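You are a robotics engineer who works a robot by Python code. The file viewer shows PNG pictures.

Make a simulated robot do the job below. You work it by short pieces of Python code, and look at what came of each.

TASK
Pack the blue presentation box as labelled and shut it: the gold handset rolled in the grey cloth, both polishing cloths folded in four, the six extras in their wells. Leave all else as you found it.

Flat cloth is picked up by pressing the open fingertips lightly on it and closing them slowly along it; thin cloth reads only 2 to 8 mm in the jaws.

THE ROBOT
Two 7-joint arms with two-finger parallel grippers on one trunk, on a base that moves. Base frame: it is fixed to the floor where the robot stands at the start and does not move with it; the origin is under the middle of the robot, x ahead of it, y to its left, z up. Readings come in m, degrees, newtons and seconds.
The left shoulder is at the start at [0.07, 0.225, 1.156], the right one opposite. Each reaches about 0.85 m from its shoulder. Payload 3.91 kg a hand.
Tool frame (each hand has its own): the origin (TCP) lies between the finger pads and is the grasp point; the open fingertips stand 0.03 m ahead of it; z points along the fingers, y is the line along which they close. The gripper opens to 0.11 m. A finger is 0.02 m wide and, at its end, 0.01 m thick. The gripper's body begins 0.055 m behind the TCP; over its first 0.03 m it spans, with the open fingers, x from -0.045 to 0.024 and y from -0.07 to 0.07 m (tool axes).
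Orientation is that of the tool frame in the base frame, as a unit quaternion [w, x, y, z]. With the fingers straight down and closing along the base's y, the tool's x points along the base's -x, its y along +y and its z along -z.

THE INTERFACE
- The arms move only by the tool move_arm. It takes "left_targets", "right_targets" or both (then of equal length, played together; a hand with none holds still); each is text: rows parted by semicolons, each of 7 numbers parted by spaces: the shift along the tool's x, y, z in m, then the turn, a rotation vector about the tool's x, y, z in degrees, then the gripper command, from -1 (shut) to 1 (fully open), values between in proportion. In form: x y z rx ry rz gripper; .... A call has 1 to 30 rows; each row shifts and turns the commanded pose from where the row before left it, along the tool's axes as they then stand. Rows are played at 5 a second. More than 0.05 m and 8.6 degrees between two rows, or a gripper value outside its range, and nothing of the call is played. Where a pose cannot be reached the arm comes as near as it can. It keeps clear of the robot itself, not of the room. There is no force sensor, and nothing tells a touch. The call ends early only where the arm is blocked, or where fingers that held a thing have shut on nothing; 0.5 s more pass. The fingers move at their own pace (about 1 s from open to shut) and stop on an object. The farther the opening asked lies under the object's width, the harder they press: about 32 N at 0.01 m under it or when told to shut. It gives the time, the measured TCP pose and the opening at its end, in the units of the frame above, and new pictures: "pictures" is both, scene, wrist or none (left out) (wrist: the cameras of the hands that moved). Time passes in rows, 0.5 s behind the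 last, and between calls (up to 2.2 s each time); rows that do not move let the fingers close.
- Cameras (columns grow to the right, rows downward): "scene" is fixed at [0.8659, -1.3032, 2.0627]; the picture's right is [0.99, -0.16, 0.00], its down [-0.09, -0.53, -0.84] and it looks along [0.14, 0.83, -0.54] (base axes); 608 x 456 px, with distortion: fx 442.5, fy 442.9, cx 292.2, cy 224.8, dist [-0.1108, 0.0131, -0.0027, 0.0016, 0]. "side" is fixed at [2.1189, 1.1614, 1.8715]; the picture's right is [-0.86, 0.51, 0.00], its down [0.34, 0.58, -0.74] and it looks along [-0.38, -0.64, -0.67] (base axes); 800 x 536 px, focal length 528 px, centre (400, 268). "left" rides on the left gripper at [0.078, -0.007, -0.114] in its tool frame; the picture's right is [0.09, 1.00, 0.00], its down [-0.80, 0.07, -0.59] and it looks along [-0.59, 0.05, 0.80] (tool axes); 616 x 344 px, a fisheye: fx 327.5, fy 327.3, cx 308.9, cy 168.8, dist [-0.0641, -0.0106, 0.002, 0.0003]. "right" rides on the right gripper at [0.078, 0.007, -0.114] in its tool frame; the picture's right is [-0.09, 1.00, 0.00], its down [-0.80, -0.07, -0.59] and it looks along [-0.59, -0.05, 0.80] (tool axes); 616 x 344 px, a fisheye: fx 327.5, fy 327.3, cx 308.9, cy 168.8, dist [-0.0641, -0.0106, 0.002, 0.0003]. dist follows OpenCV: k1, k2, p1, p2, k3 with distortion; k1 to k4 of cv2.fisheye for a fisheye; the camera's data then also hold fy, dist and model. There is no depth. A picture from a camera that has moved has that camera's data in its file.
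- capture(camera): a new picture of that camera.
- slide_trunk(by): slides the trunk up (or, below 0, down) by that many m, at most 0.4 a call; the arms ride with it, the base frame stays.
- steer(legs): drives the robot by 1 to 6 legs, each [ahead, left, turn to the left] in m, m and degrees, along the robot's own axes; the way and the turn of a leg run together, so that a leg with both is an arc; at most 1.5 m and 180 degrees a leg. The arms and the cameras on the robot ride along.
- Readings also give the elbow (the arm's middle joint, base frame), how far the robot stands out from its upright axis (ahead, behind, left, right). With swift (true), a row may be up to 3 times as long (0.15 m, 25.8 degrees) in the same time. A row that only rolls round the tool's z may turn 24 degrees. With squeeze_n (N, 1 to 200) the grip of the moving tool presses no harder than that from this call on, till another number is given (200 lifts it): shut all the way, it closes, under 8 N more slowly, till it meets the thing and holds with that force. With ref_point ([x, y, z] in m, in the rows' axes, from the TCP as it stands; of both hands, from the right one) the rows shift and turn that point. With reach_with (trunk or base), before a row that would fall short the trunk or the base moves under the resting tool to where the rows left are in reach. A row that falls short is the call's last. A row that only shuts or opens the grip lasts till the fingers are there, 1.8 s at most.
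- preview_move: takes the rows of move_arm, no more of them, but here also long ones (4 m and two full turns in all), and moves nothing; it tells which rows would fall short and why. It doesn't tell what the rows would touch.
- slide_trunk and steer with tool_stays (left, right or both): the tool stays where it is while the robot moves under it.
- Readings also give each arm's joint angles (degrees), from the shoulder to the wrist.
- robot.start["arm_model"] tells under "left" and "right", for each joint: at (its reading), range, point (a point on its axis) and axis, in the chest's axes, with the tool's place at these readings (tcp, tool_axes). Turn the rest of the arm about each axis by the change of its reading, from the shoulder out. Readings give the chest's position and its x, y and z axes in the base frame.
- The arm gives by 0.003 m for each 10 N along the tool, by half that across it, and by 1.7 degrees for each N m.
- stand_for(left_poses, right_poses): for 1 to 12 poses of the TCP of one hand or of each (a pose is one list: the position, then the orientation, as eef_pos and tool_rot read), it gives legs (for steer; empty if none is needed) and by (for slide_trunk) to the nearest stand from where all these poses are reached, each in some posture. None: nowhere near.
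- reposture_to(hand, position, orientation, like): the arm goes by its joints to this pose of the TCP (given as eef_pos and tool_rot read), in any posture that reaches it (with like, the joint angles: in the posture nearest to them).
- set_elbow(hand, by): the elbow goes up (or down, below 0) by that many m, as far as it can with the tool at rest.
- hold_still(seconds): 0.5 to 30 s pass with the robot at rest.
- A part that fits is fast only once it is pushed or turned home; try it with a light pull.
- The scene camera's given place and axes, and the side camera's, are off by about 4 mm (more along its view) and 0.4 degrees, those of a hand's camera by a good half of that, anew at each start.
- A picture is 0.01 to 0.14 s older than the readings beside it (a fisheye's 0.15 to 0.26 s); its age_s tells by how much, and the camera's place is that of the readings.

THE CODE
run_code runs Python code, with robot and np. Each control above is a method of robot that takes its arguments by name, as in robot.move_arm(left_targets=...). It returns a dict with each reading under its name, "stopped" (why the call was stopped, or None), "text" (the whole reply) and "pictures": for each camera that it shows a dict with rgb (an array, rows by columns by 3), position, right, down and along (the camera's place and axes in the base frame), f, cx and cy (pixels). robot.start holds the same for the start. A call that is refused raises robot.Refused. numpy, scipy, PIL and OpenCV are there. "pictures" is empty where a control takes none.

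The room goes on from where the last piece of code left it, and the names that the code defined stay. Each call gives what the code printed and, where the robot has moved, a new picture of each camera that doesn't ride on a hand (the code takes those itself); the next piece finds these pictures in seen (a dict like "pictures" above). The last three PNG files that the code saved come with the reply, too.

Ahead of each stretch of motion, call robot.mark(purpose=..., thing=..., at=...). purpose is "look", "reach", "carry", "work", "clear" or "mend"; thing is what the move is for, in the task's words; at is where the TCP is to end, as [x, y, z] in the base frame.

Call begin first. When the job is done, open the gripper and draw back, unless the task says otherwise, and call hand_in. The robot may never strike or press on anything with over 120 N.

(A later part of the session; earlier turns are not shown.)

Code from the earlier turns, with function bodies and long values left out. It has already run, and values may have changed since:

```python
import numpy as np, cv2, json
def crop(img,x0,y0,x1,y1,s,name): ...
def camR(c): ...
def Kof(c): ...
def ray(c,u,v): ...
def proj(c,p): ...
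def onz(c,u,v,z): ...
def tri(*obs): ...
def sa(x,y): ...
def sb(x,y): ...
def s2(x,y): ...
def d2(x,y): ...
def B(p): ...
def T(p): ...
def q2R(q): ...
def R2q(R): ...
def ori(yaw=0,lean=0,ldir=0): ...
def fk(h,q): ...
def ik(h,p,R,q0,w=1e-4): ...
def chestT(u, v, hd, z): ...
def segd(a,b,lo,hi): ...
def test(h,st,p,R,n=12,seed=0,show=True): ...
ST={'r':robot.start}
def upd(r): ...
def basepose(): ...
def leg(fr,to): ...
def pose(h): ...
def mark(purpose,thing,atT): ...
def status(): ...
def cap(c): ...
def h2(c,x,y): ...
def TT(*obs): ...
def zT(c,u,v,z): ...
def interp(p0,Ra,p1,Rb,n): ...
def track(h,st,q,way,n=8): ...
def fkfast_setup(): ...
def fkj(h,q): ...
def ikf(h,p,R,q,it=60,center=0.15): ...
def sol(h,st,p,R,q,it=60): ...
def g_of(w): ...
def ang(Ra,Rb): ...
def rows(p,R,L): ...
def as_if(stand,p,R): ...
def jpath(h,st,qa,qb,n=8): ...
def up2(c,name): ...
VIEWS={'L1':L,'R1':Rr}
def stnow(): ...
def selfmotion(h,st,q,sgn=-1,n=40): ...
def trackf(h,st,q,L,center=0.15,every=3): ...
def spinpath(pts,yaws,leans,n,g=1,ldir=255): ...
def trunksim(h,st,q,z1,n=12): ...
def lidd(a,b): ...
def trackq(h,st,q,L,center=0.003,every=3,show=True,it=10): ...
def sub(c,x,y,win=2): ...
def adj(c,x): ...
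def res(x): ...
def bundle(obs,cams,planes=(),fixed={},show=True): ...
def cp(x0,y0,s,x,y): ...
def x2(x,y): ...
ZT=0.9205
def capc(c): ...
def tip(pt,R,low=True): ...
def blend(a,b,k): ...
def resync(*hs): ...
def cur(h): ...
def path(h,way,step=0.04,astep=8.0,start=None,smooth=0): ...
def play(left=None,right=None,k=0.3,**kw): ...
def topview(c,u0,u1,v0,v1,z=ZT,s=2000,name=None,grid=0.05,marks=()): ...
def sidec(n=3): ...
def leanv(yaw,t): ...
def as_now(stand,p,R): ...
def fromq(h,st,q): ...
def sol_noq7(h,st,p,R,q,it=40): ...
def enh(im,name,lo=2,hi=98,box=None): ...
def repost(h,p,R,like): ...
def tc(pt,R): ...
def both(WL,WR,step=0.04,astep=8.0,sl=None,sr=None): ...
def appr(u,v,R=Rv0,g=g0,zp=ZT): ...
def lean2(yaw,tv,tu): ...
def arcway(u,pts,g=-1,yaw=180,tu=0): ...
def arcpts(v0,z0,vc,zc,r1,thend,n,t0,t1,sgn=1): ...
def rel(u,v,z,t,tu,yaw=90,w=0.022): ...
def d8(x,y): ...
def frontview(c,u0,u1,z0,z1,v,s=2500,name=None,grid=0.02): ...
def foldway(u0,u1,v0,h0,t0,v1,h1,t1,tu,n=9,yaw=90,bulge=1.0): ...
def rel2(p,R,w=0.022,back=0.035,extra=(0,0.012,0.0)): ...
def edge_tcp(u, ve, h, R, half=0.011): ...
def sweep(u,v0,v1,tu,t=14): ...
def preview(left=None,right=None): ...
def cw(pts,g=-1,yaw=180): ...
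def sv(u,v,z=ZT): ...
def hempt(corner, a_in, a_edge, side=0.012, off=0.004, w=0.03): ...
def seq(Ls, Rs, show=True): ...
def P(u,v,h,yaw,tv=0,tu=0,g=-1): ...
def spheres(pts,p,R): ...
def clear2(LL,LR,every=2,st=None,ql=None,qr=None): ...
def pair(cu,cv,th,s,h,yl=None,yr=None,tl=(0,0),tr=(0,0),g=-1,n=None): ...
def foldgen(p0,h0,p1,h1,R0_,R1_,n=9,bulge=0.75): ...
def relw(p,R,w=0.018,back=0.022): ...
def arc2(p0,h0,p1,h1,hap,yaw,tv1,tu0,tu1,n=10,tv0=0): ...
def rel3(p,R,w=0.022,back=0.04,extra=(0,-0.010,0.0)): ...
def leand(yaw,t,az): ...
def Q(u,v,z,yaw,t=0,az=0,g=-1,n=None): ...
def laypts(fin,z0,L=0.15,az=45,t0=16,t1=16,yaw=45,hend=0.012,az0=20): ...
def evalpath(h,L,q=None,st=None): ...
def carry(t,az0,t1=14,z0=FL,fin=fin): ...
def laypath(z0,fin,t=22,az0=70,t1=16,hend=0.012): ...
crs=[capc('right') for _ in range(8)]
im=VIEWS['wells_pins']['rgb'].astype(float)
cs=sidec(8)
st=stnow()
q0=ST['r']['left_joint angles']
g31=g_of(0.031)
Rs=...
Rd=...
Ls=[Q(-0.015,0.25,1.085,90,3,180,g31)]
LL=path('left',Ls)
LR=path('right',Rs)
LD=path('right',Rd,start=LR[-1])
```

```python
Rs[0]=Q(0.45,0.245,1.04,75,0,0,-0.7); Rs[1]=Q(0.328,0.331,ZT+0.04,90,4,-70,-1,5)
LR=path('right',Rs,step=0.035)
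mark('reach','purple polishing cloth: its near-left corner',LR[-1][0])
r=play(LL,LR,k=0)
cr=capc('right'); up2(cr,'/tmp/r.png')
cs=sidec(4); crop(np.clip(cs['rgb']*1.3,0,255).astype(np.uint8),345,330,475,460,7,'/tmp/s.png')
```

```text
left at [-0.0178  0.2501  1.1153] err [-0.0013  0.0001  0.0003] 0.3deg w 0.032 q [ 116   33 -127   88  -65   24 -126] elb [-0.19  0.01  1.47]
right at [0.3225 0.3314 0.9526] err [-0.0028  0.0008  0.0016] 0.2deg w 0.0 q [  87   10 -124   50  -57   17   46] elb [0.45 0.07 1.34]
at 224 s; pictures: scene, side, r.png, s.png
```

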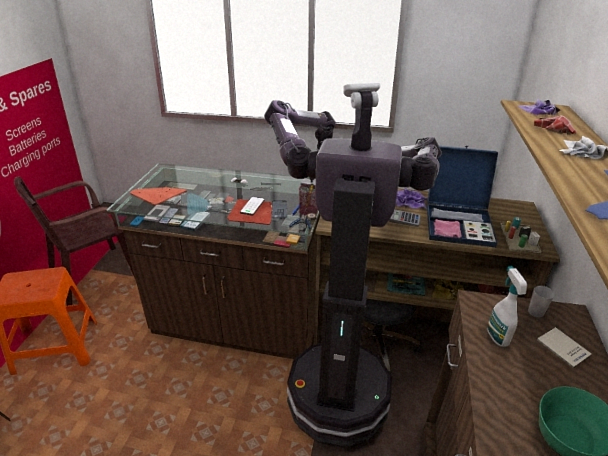

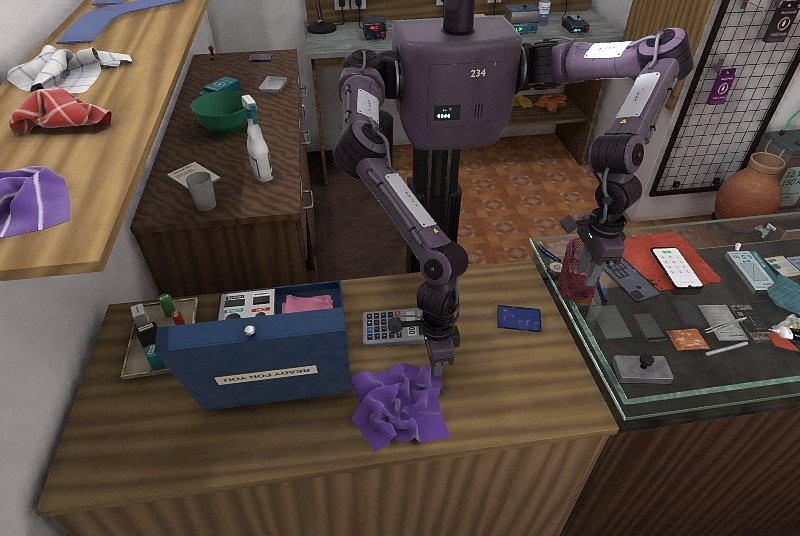

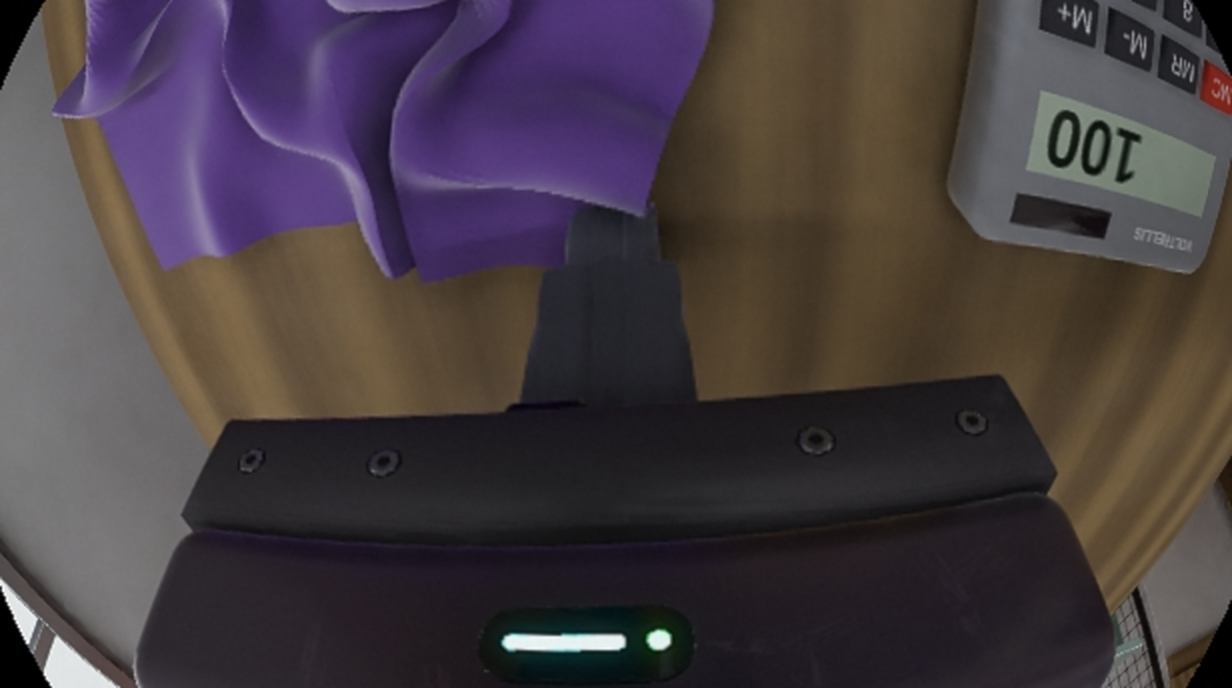

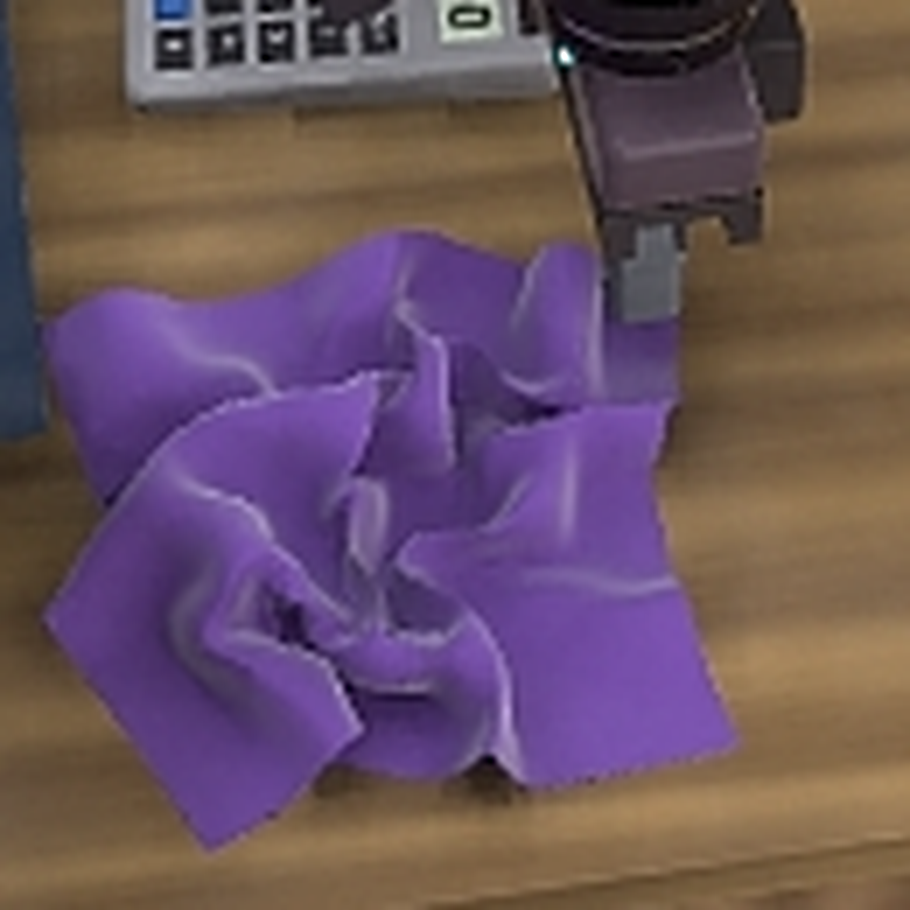

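```python
Rd=[Q(0.30,0.324,ZT+0.0011,90,6,-65,-1,2),Q(0.23,0.308,ZT+0.0018,90,9,-55,-1,3),Q(0.135,0.298,ZT+0.0025,90,12,-50,-1,4),(None,None,None,1)]
LD=path('right',Rd)
mark('work','purple polishing cloth: draw it clear of the box',LD[-1][0])
r=play(right=LD,k=0)
cr=capc('right'); up2(cr,'/tmp/r.png')
cl=capc('left'); up2(cl,'/tmp/l.png')
cs=sidec(4); topview(cs,0.08,0.54,0.22,0.54,ZT+0.001,2600,'/tmp/s.png',grid=0.02);
```

```text
right at [0.1352 0.2933 0.9537] err [-0.0038  0.      0.0014] 0.3deg w 0.0 q [  84   -4 -116   51  -55    6   61] elb [0.37 0.07 1.32]
at 226 s; pictures: scene, side, r.png, l.png, s.png
```

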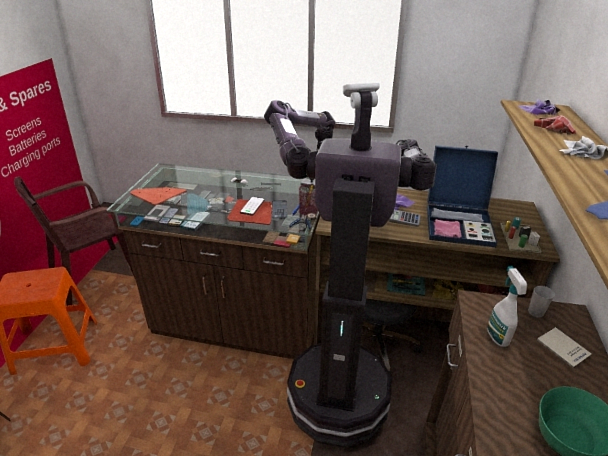

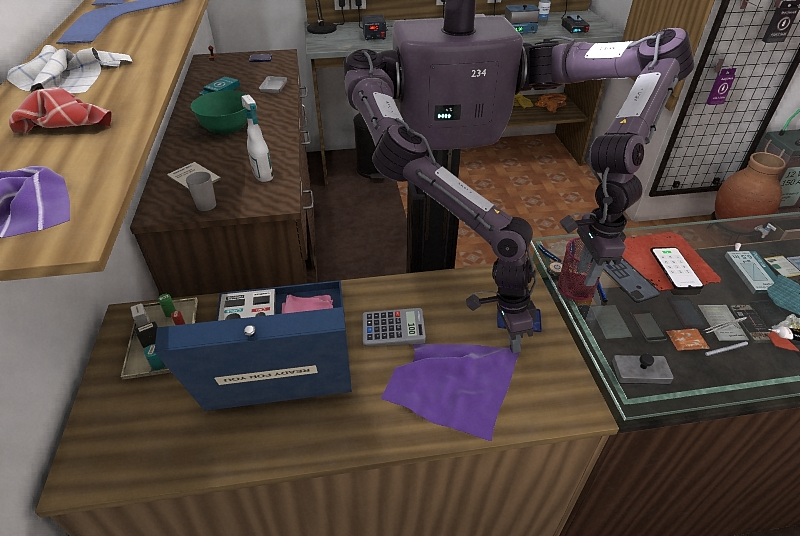

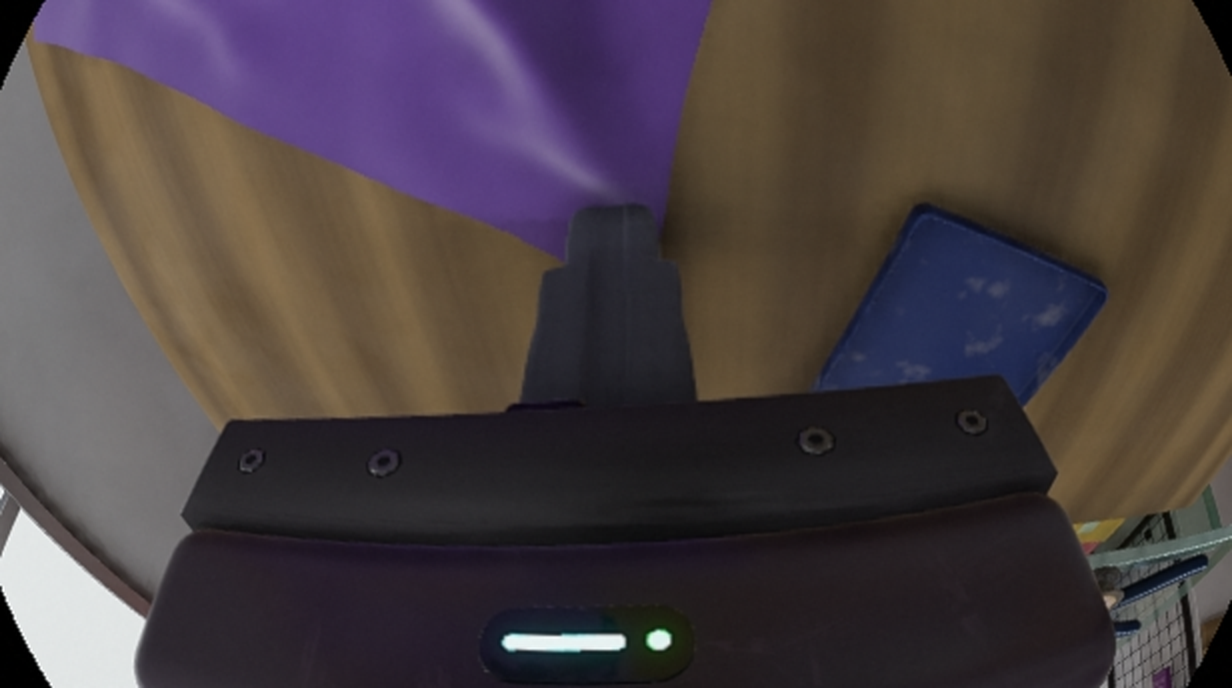

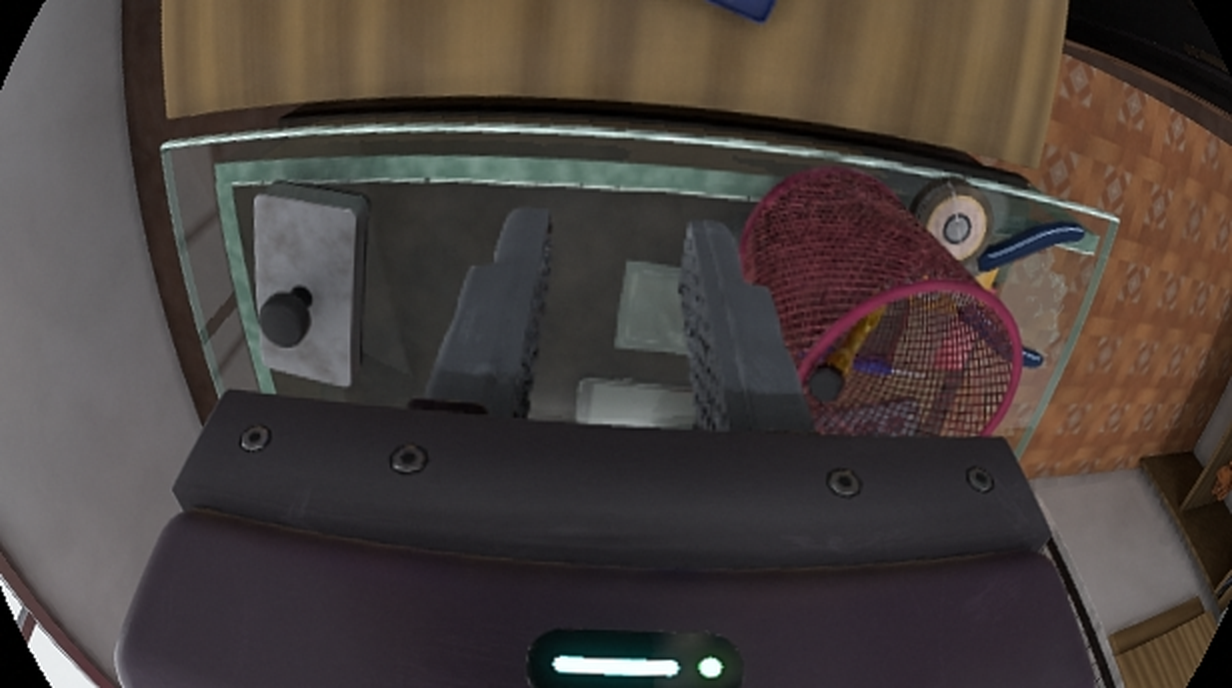

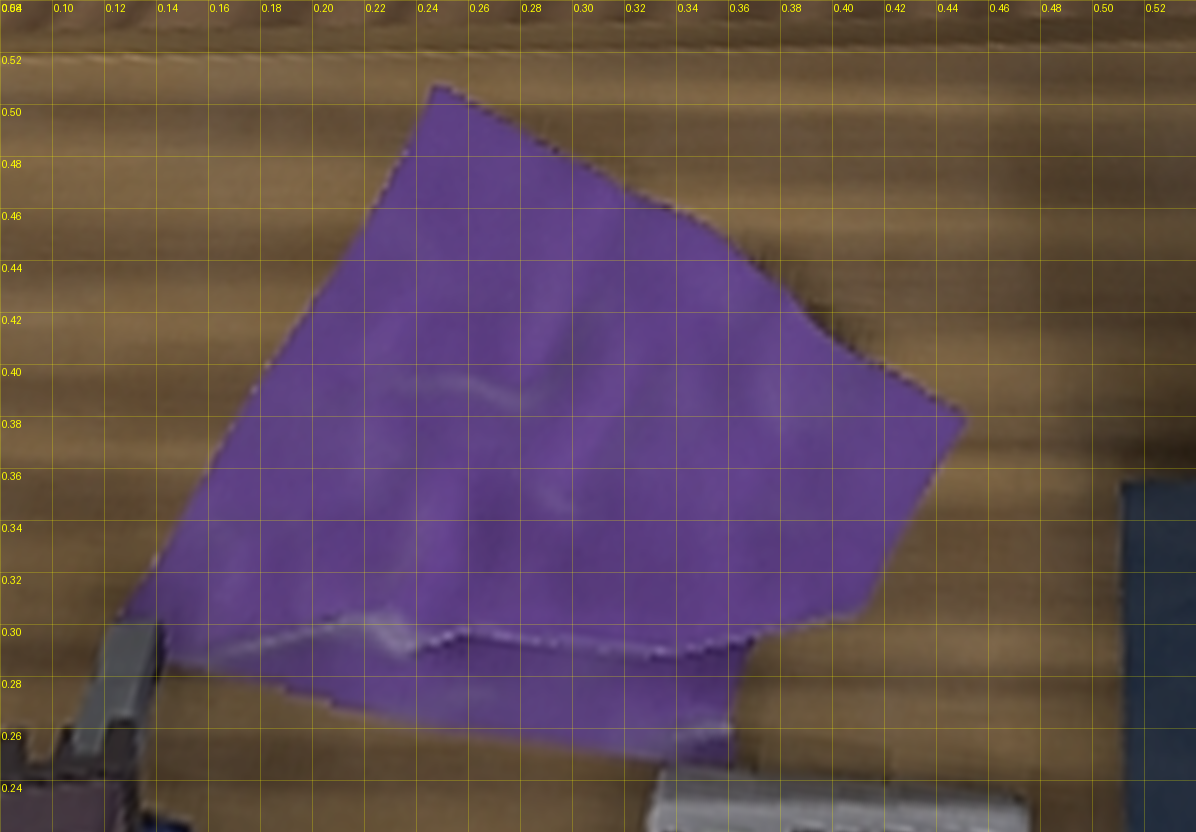

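```python
print(status())
```

```text
t 226.0 base [ 0.185 -0.295 90.2  ] chest z 1.3651
left [-0.0182  0.2496  1.1154] z [ 0.057  0.001 -0.998] x [1.   0.   0.06] w 0.032 q [115.8, 32.6, -126.9, 88.6, -65.2, 23.6, -125.8] elb [-0.19  0.01  1.47]
right [0.1352 0.2933 0.9537] z [-0.128  0.157 -0.979] x [ 0.99  0.01 -0.13] w 0.0 q [83.9, -4.2, -116.0, 50.9, -54.7, 6.5, 60.8] elb [0.37 0.07 1.32]
None
at 226 s; pictures: none, as the robot has not moved
```

```python
cS=sidec(); cL=capc('left'); cR=capc('right')
topview(cS,-0.05,0.55,0.0,0.55,s=1600,name='a.png')
up2(cL,'b.png'); up2(cR,'c.png')
```

```text
at 226 s; pictures: a.png, b.png, c.png
```

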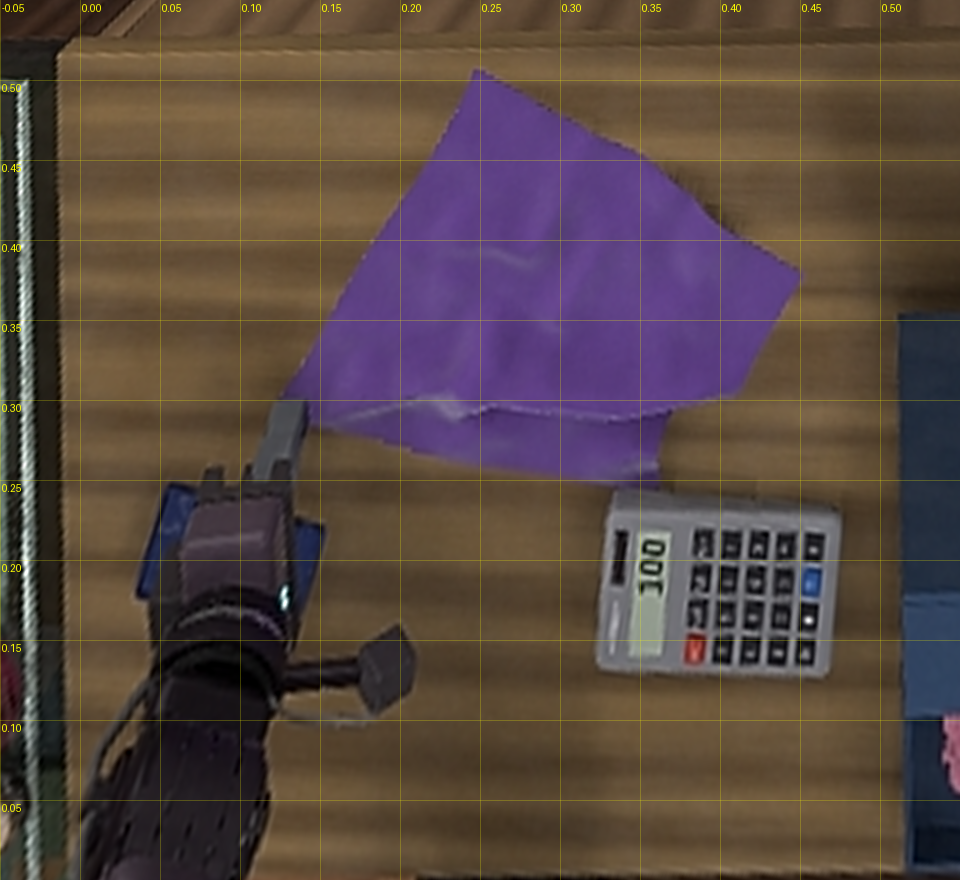

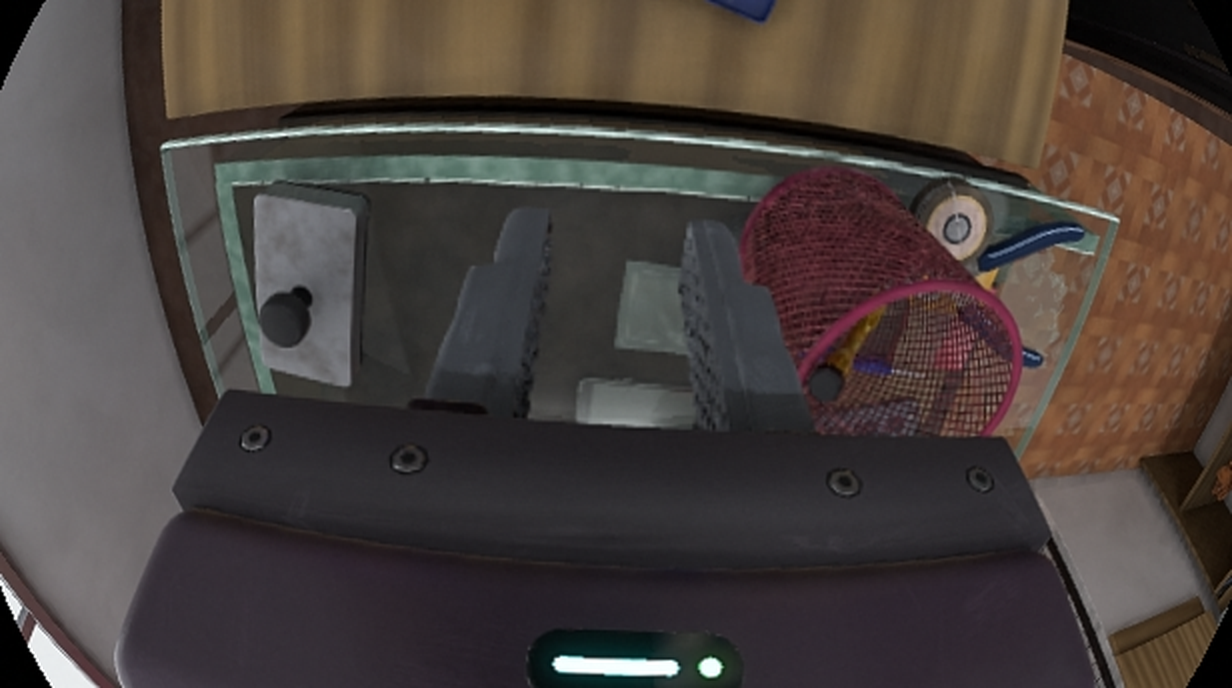

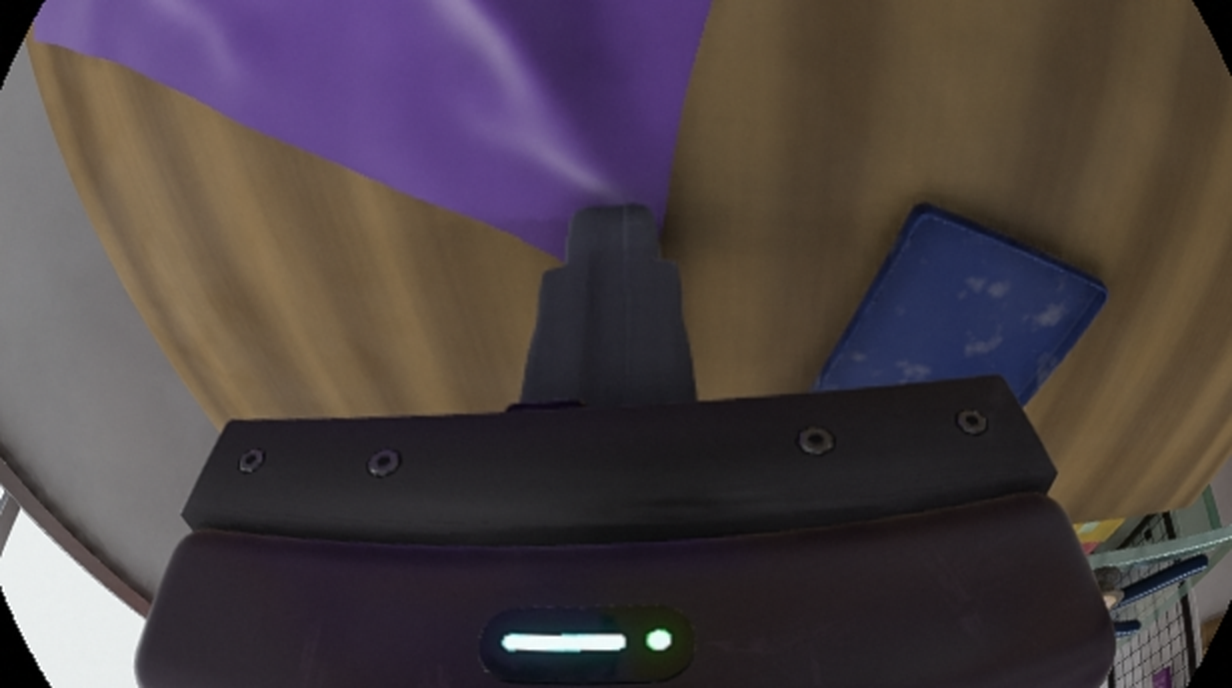

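```python
g31=g_of(0.031)
WR=[Q(0.139,0.294,ZT+0.03,90,12,-50,-1,1),Q(0.20,0.275,ZT+0.075,86,8,-40,g31),Q(0.292,0.262,ZT+0.085,80,4,0,g31)]
LR=path('right',WR)
l0=cur('left')
WL=[(l0[0],l0[1],g31,2),P(0.03,0.28,0.15,86,0,0,g31)+(2,),P(0.10,0.298,0.085,80,0,-3,g31)+(3,),P(0.132,0.302,0.05,78,0,-3,g31)+(2,)]
LL=path('left',WL)
print(len(LL),len(LR))
clear2(LL,LR,every=1)
pv=preview(LL,LR); print(pv['text'][:400])
```

```text
9 6
0 [-0.02  0.25  1.11] [0.14 0.29 0.98] gap 0.042 (34, 1) e 0.000 0.000 q5 -65 -57 shelf 0.41
1 [-0.02  0.25  1.11] [0.17 0.28 1.  ] gap 0.070 (34, 1) e 0.000 0.000 q5 -66 -61 shelf 0.38
2 [0.01 0.26 1.11] [0.2  0.27 1.03] gap 0.071 (34, 2) e 0.000 0.000 q5 -66 -65 shelf 0.35
3 [0.03 0.28 1.1 ] [0.23 0.27 1.03] gap 0.072 (34, 2) e 0.000 0.000 q5 -67 -67 shelf 0.33
4 [0.05 0.29 1.08] [0.26 0.27 1.03] gap 0.082 (34, 2) e 0.000 0.000 q5 -64 -68 shelf 0.31
5 [0.08 0.29 1.06] [0.29 0.26 1.04] gap 0.087 (34, 23) e 0.000 0.000 q5 -62 -70 shelf 0.29
6 [0.1  0.3  1.04] [0.29 0.26 1.04] gap 0.062 (34, 23) e 0.000 0.000 q5 -61 -70 shelf 0.29
7 [0.11 0.3  1.02] [0.29 0.26 1.04] gap 0.044 (34, 23) e 0.000 0.000 q5 -60 -70 shelf 0.29
8 [0.13 0.3  1.  ] [0.29 0.26 1.04] gap 0.028 (34, 22) e 0.000 0.000 q5 -59 -69 shelf 0.29
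min gap 0.028
every row is in reach
every row is in reach
at 226 s; pictures: scene, side
```

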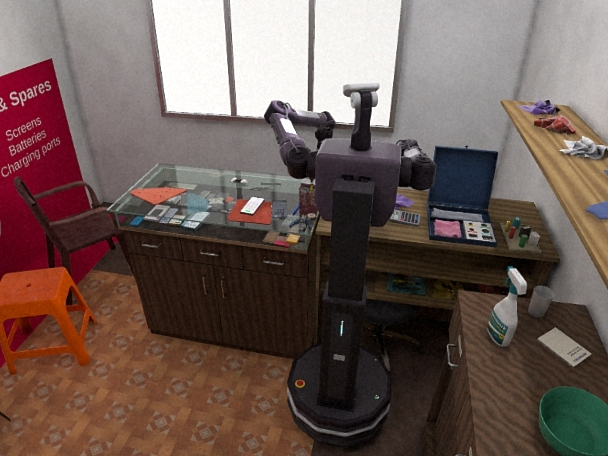

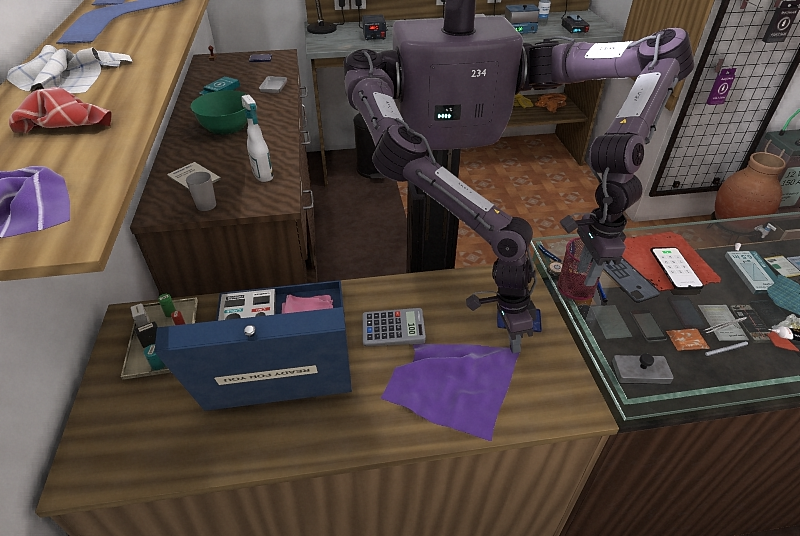

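```python
WR=[Q(0.139,0.294,ZT+0.03,90,12,-50,-1,1),Q(0.205,0.275,ZT+0.07,86,9,-35,g31,2),Q(0.305,0.258,ZT+0.075,80,6,0,g31,4)]
LR=path('right',WR)
LLx=LL+path('left',[P(0.132,0.302,0.0,78,0,-3,g31)],start=LL[-1])
clear2(LLx,LR,every=0)
pv=preview(LL,LR); print(pv['text'][:200])
mark('reach','purple polishing cloth',(0.132,0.302,ZT+0.08))
r=play(LL,LR,k=0.3)
cS=sidec(); cL=capc('left'); cR=capc('right')
topview(cS,-0.05,0.55,0.0,0.55,s=1600,name='a.png')
topview(cL,0.04,0.24,0.22,0.40,s=4000,name='b.png',grid=0.02); up2(cR,'c.png')
```

```text
min gap 0.042
every row is in reach
every row is in reach
left at [0.1326 0.302  1.0007] err [0.0022 0.     0.0002] 0.2deg w 0.032 q [  96    2 -129   57  -56   27 -131] elb [-0.04  0.07  1.38]
right at [0.3072 0.2584 1.0264] err [-0.0009  0.0004  0.0011] 0.2deg w 0.0308 q [  96   26 -113   79  -66   12   65] elb [0.52 0.05 1.38]
at 228 s; pictures: scene, side, a.png, b.png, c.png
```

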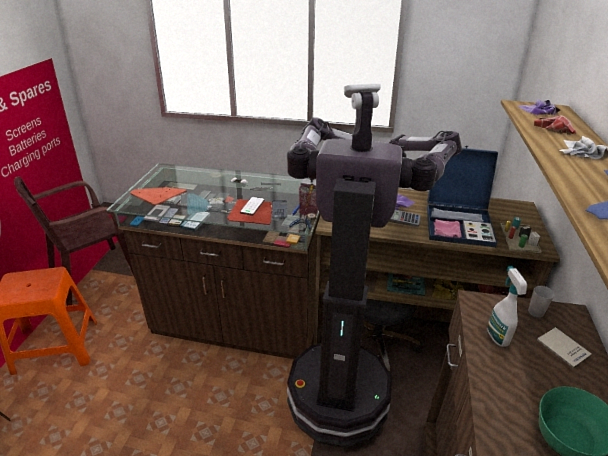

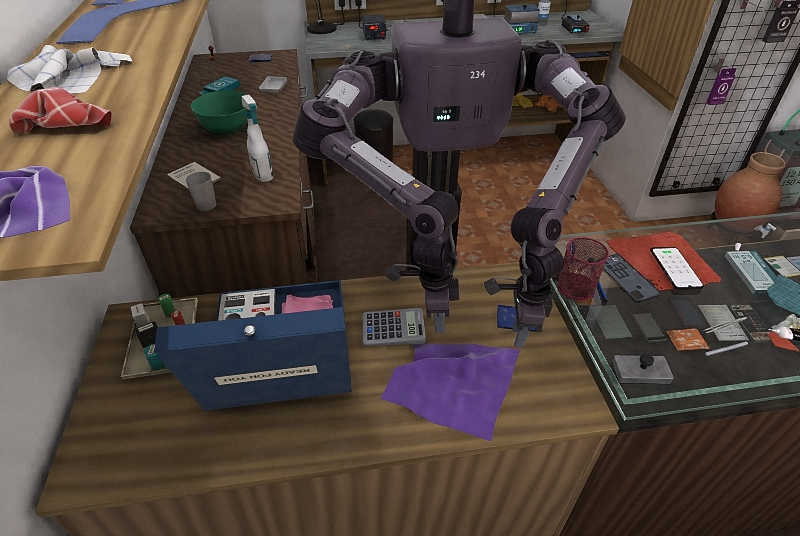

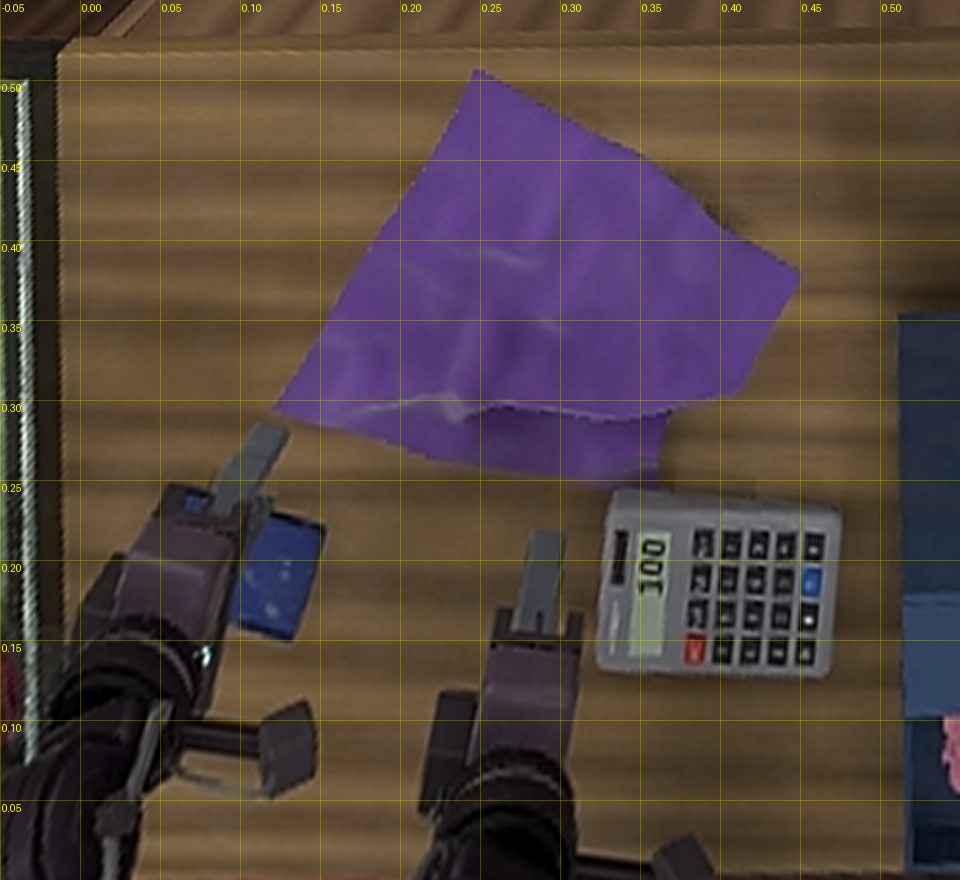

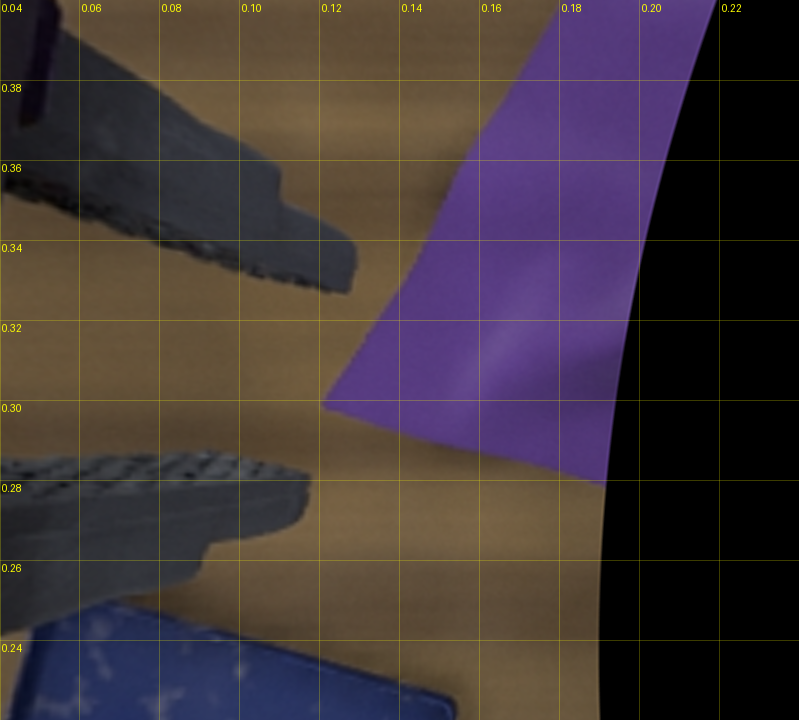

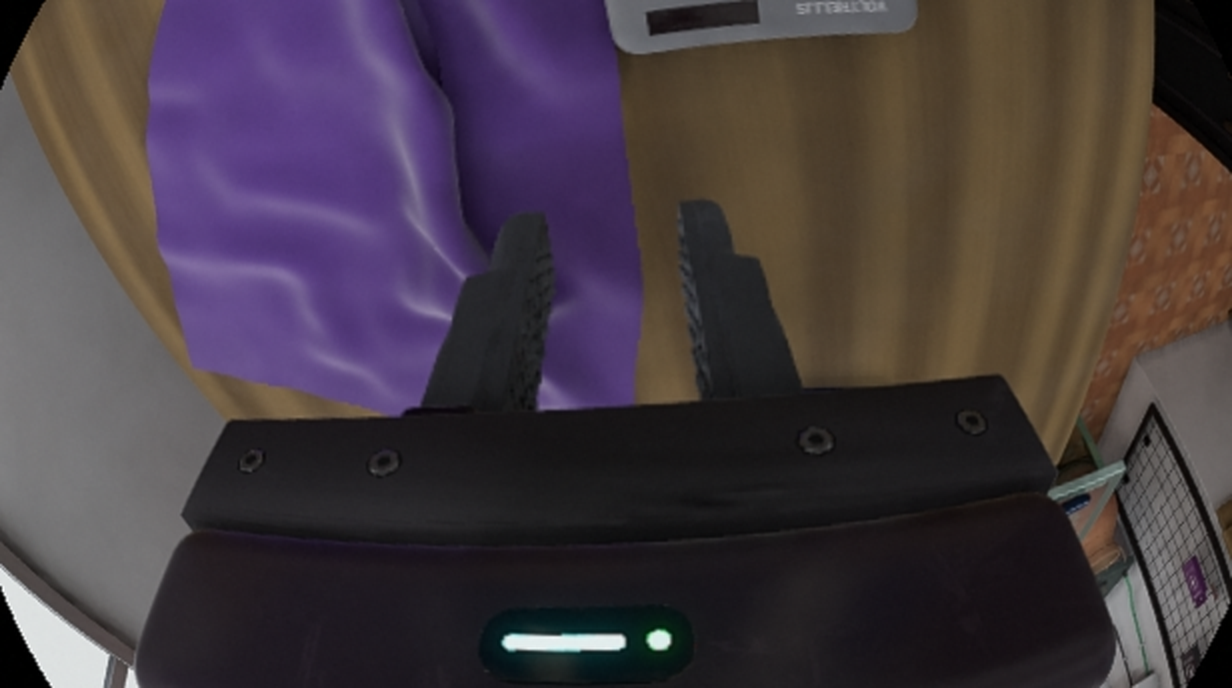

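```python
def pinchW(c,d,yaw,w=0.031,h=0.0003,shift=0.010,tv=0,tu=0):
    g=g_of(w); c=np.array(c); e=c+d*shift
    return [P(c[0],c[1],0.012,yaw,tv,tu,g)+(2,),P(c[0],c[1],h,yaw,tv,tu,g)+(2,),P(e[0],e[1],h,yaw,tv,tu,-1)+(6,),P(e[0]+d[0]*0.001,e[1]+d[1]*0.001,h+0.0003,yaw,tv,tu,-1)+(2,)]
cA,dA=hempt((0.121,0.2975),70,-17,side=0.014,off=0.004,w=0.031); print(cA)
LL=path('left',pinchW(cA,dA,70))
clear2(LL,[cur('right')],every=0)
pv=preview(LL,None); print(pv['text'][:200])
mark('reach','purple polishing cloth',(cA[0],cA[1],ZT+0.03))
r=play(LL,None,k=0)
cL=capc('left'); up2(cL,'b.png')
```

```text
[0.1383 0.3042]
min gap 0.033
every row is in reach
every row is in reach
left at [0.1425 0.3154 0.9518] err [0.0004 0.0008 0.0007] 0.2deg w 0.002 q [  88   -8 -136   40  -55   31 -142] elb [0.01 0.07 1.34]
at 232 s; pictures: scene, side, b.png
```

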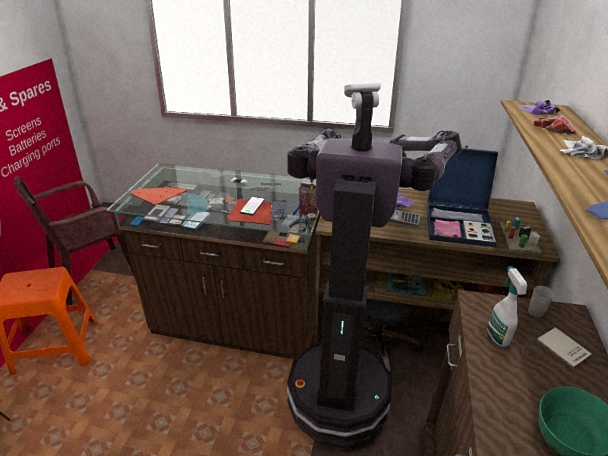

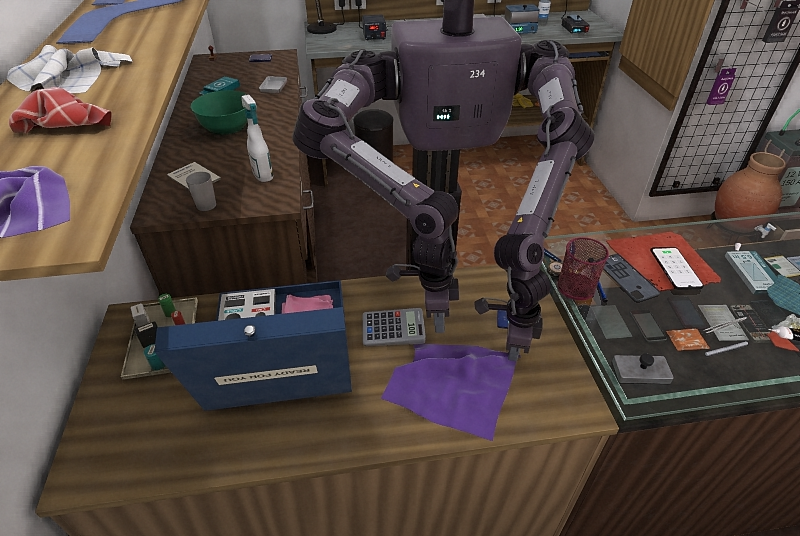

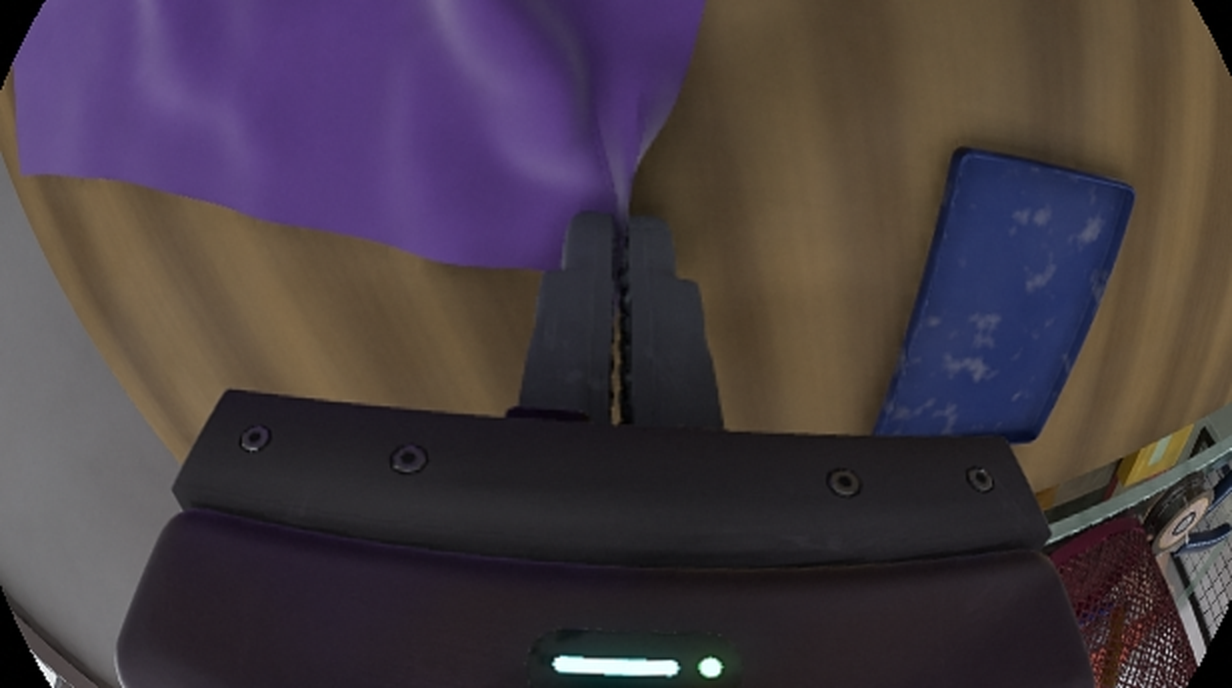

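```python
LL=path('left',[P(0.13,0.315,0.008,71,0,0,-1)+(1,),P(0.072,0.315,0.010,77,0,0,-1)+(4,)])
LR=path('right',[P(0.288,0.266,0.05,80,0,2,g31)+(5,)])
clear2(LL,LR,every=0)
pv=preview(LL,LR); print(pv['text'][:200])
mark('work','purple polishing cloth',(0.072,0.315,ZT+0.04))
r=play(LL,LR,k=0.3)
cS=sidec(); cL=capc('left'); cR=capc('right')
topview(cS,-0.05,0.55,0.0,0.55,s=1600,name='a.png')
topview(cR,0.2,0.40,0.18,0.36,s=4000,name='b.png',grid=0.02); up2(cR,'c.png')
```

```text
min gap 0.038
every row is in reach
every row is in reach
left at [0.0728 0.3158 0.961 ] err [0.0008 0.0008 0.0005] 0.3deg w 0.002 q [  91    4 -132   51  -56   26 -139] elb [-0.05  0.07  1.36]
right at [0.2889 0.2658 1.0006] err [-0.0001 -0.0002  0.0001] 0.2deg w 0.0308 q [  93   18 -115   72  -66   11   66] elb [0.48 0.07 1.37]
at 234 s; pictures: scene, side, a.png, b.png, c.png
```

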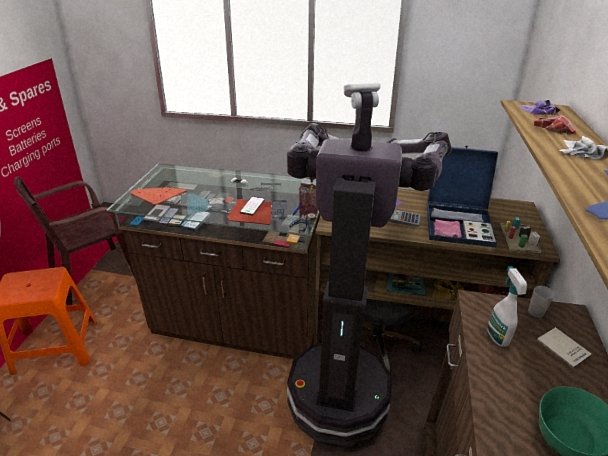

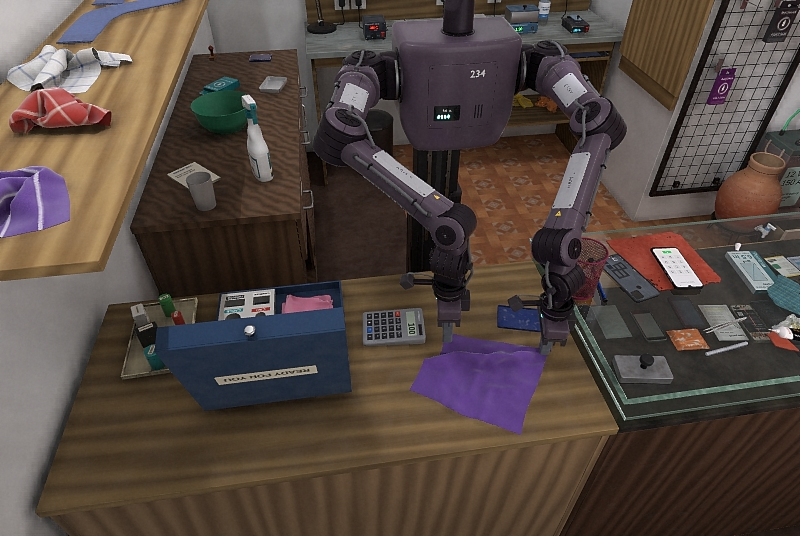

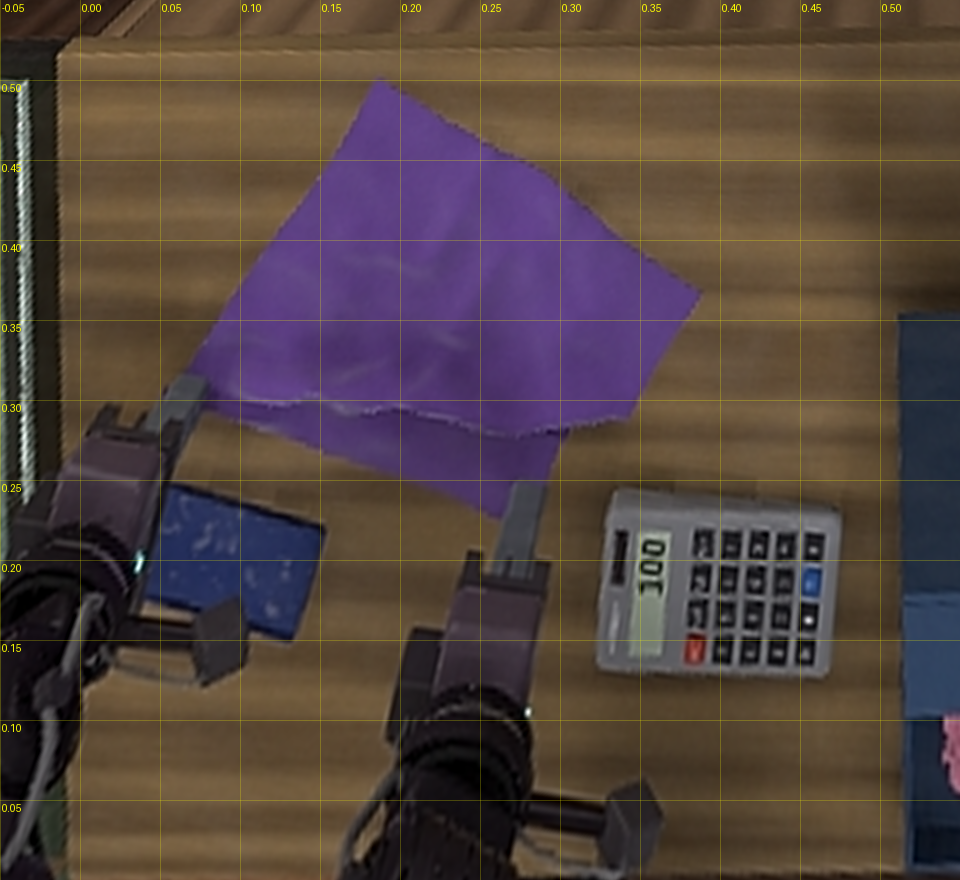

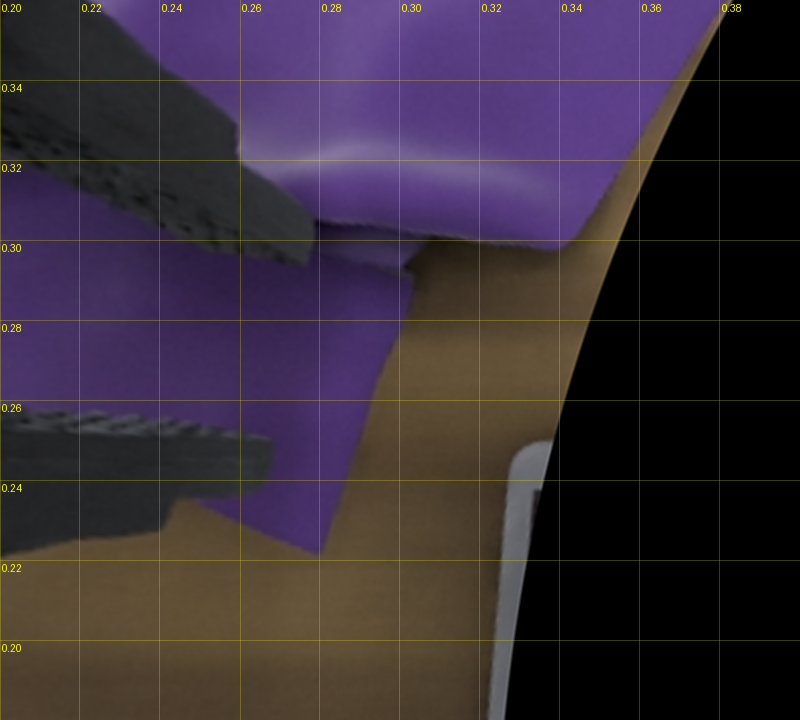

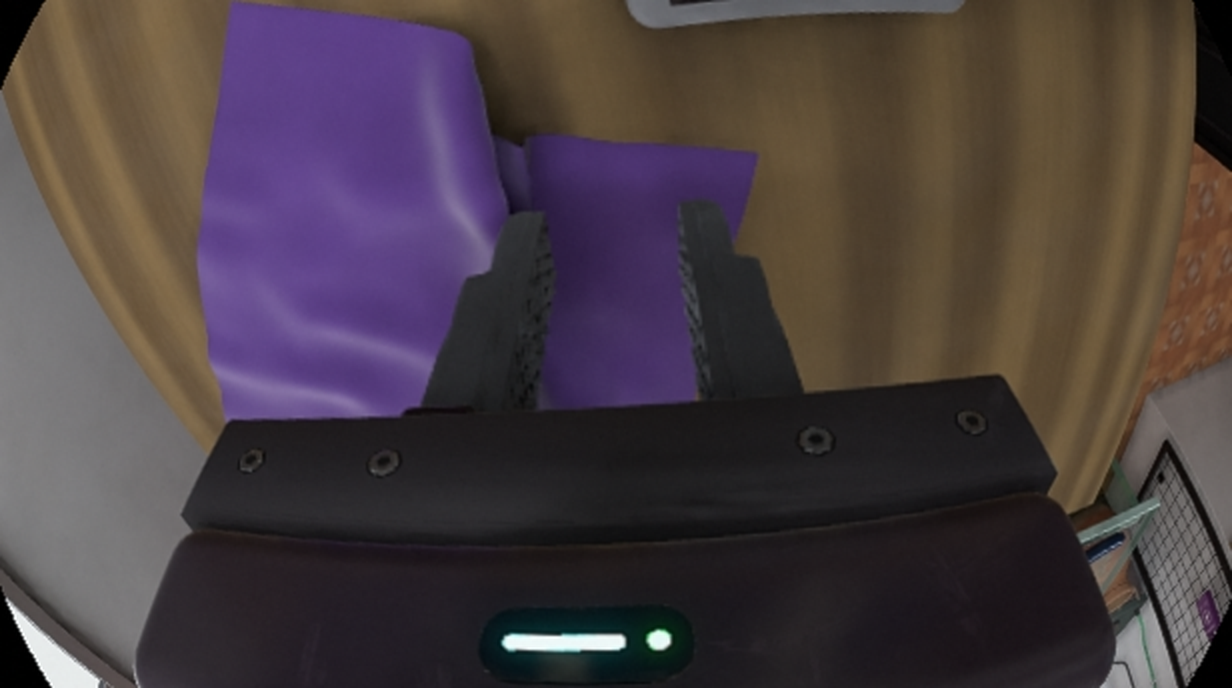

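```python
cB,dB=hempt((0.280,0.2212),70,159,side=0.012,off=0.004,w=0.031); print(cB)
LR=path('right',pinchW(cB,dB,70))
clear2([cur('left')],LR,every=0)
pv=preview(None,LR); print(pv['text'][:200], len(LR))
mark('reach','purple polishing cloth',(cB[0],cB[1],ZT+0.03))
r=play(None,LR,k=0)
cR=capc('right'); up2(cR,'c.png')
```

```text
[0.2727 0.2363]
min gap 0.066
every row is in reach
every row is in reach 12
right at [0.2761 0.2468 0.9521] err [-0.0004  0.0002  0.001 ] 0.3deg w 0.002 q [  86   16 -114   70  -65    5   76] elb [0.47 0.07 1.34]
at 236 s; pictures: scene, side, c.png
```

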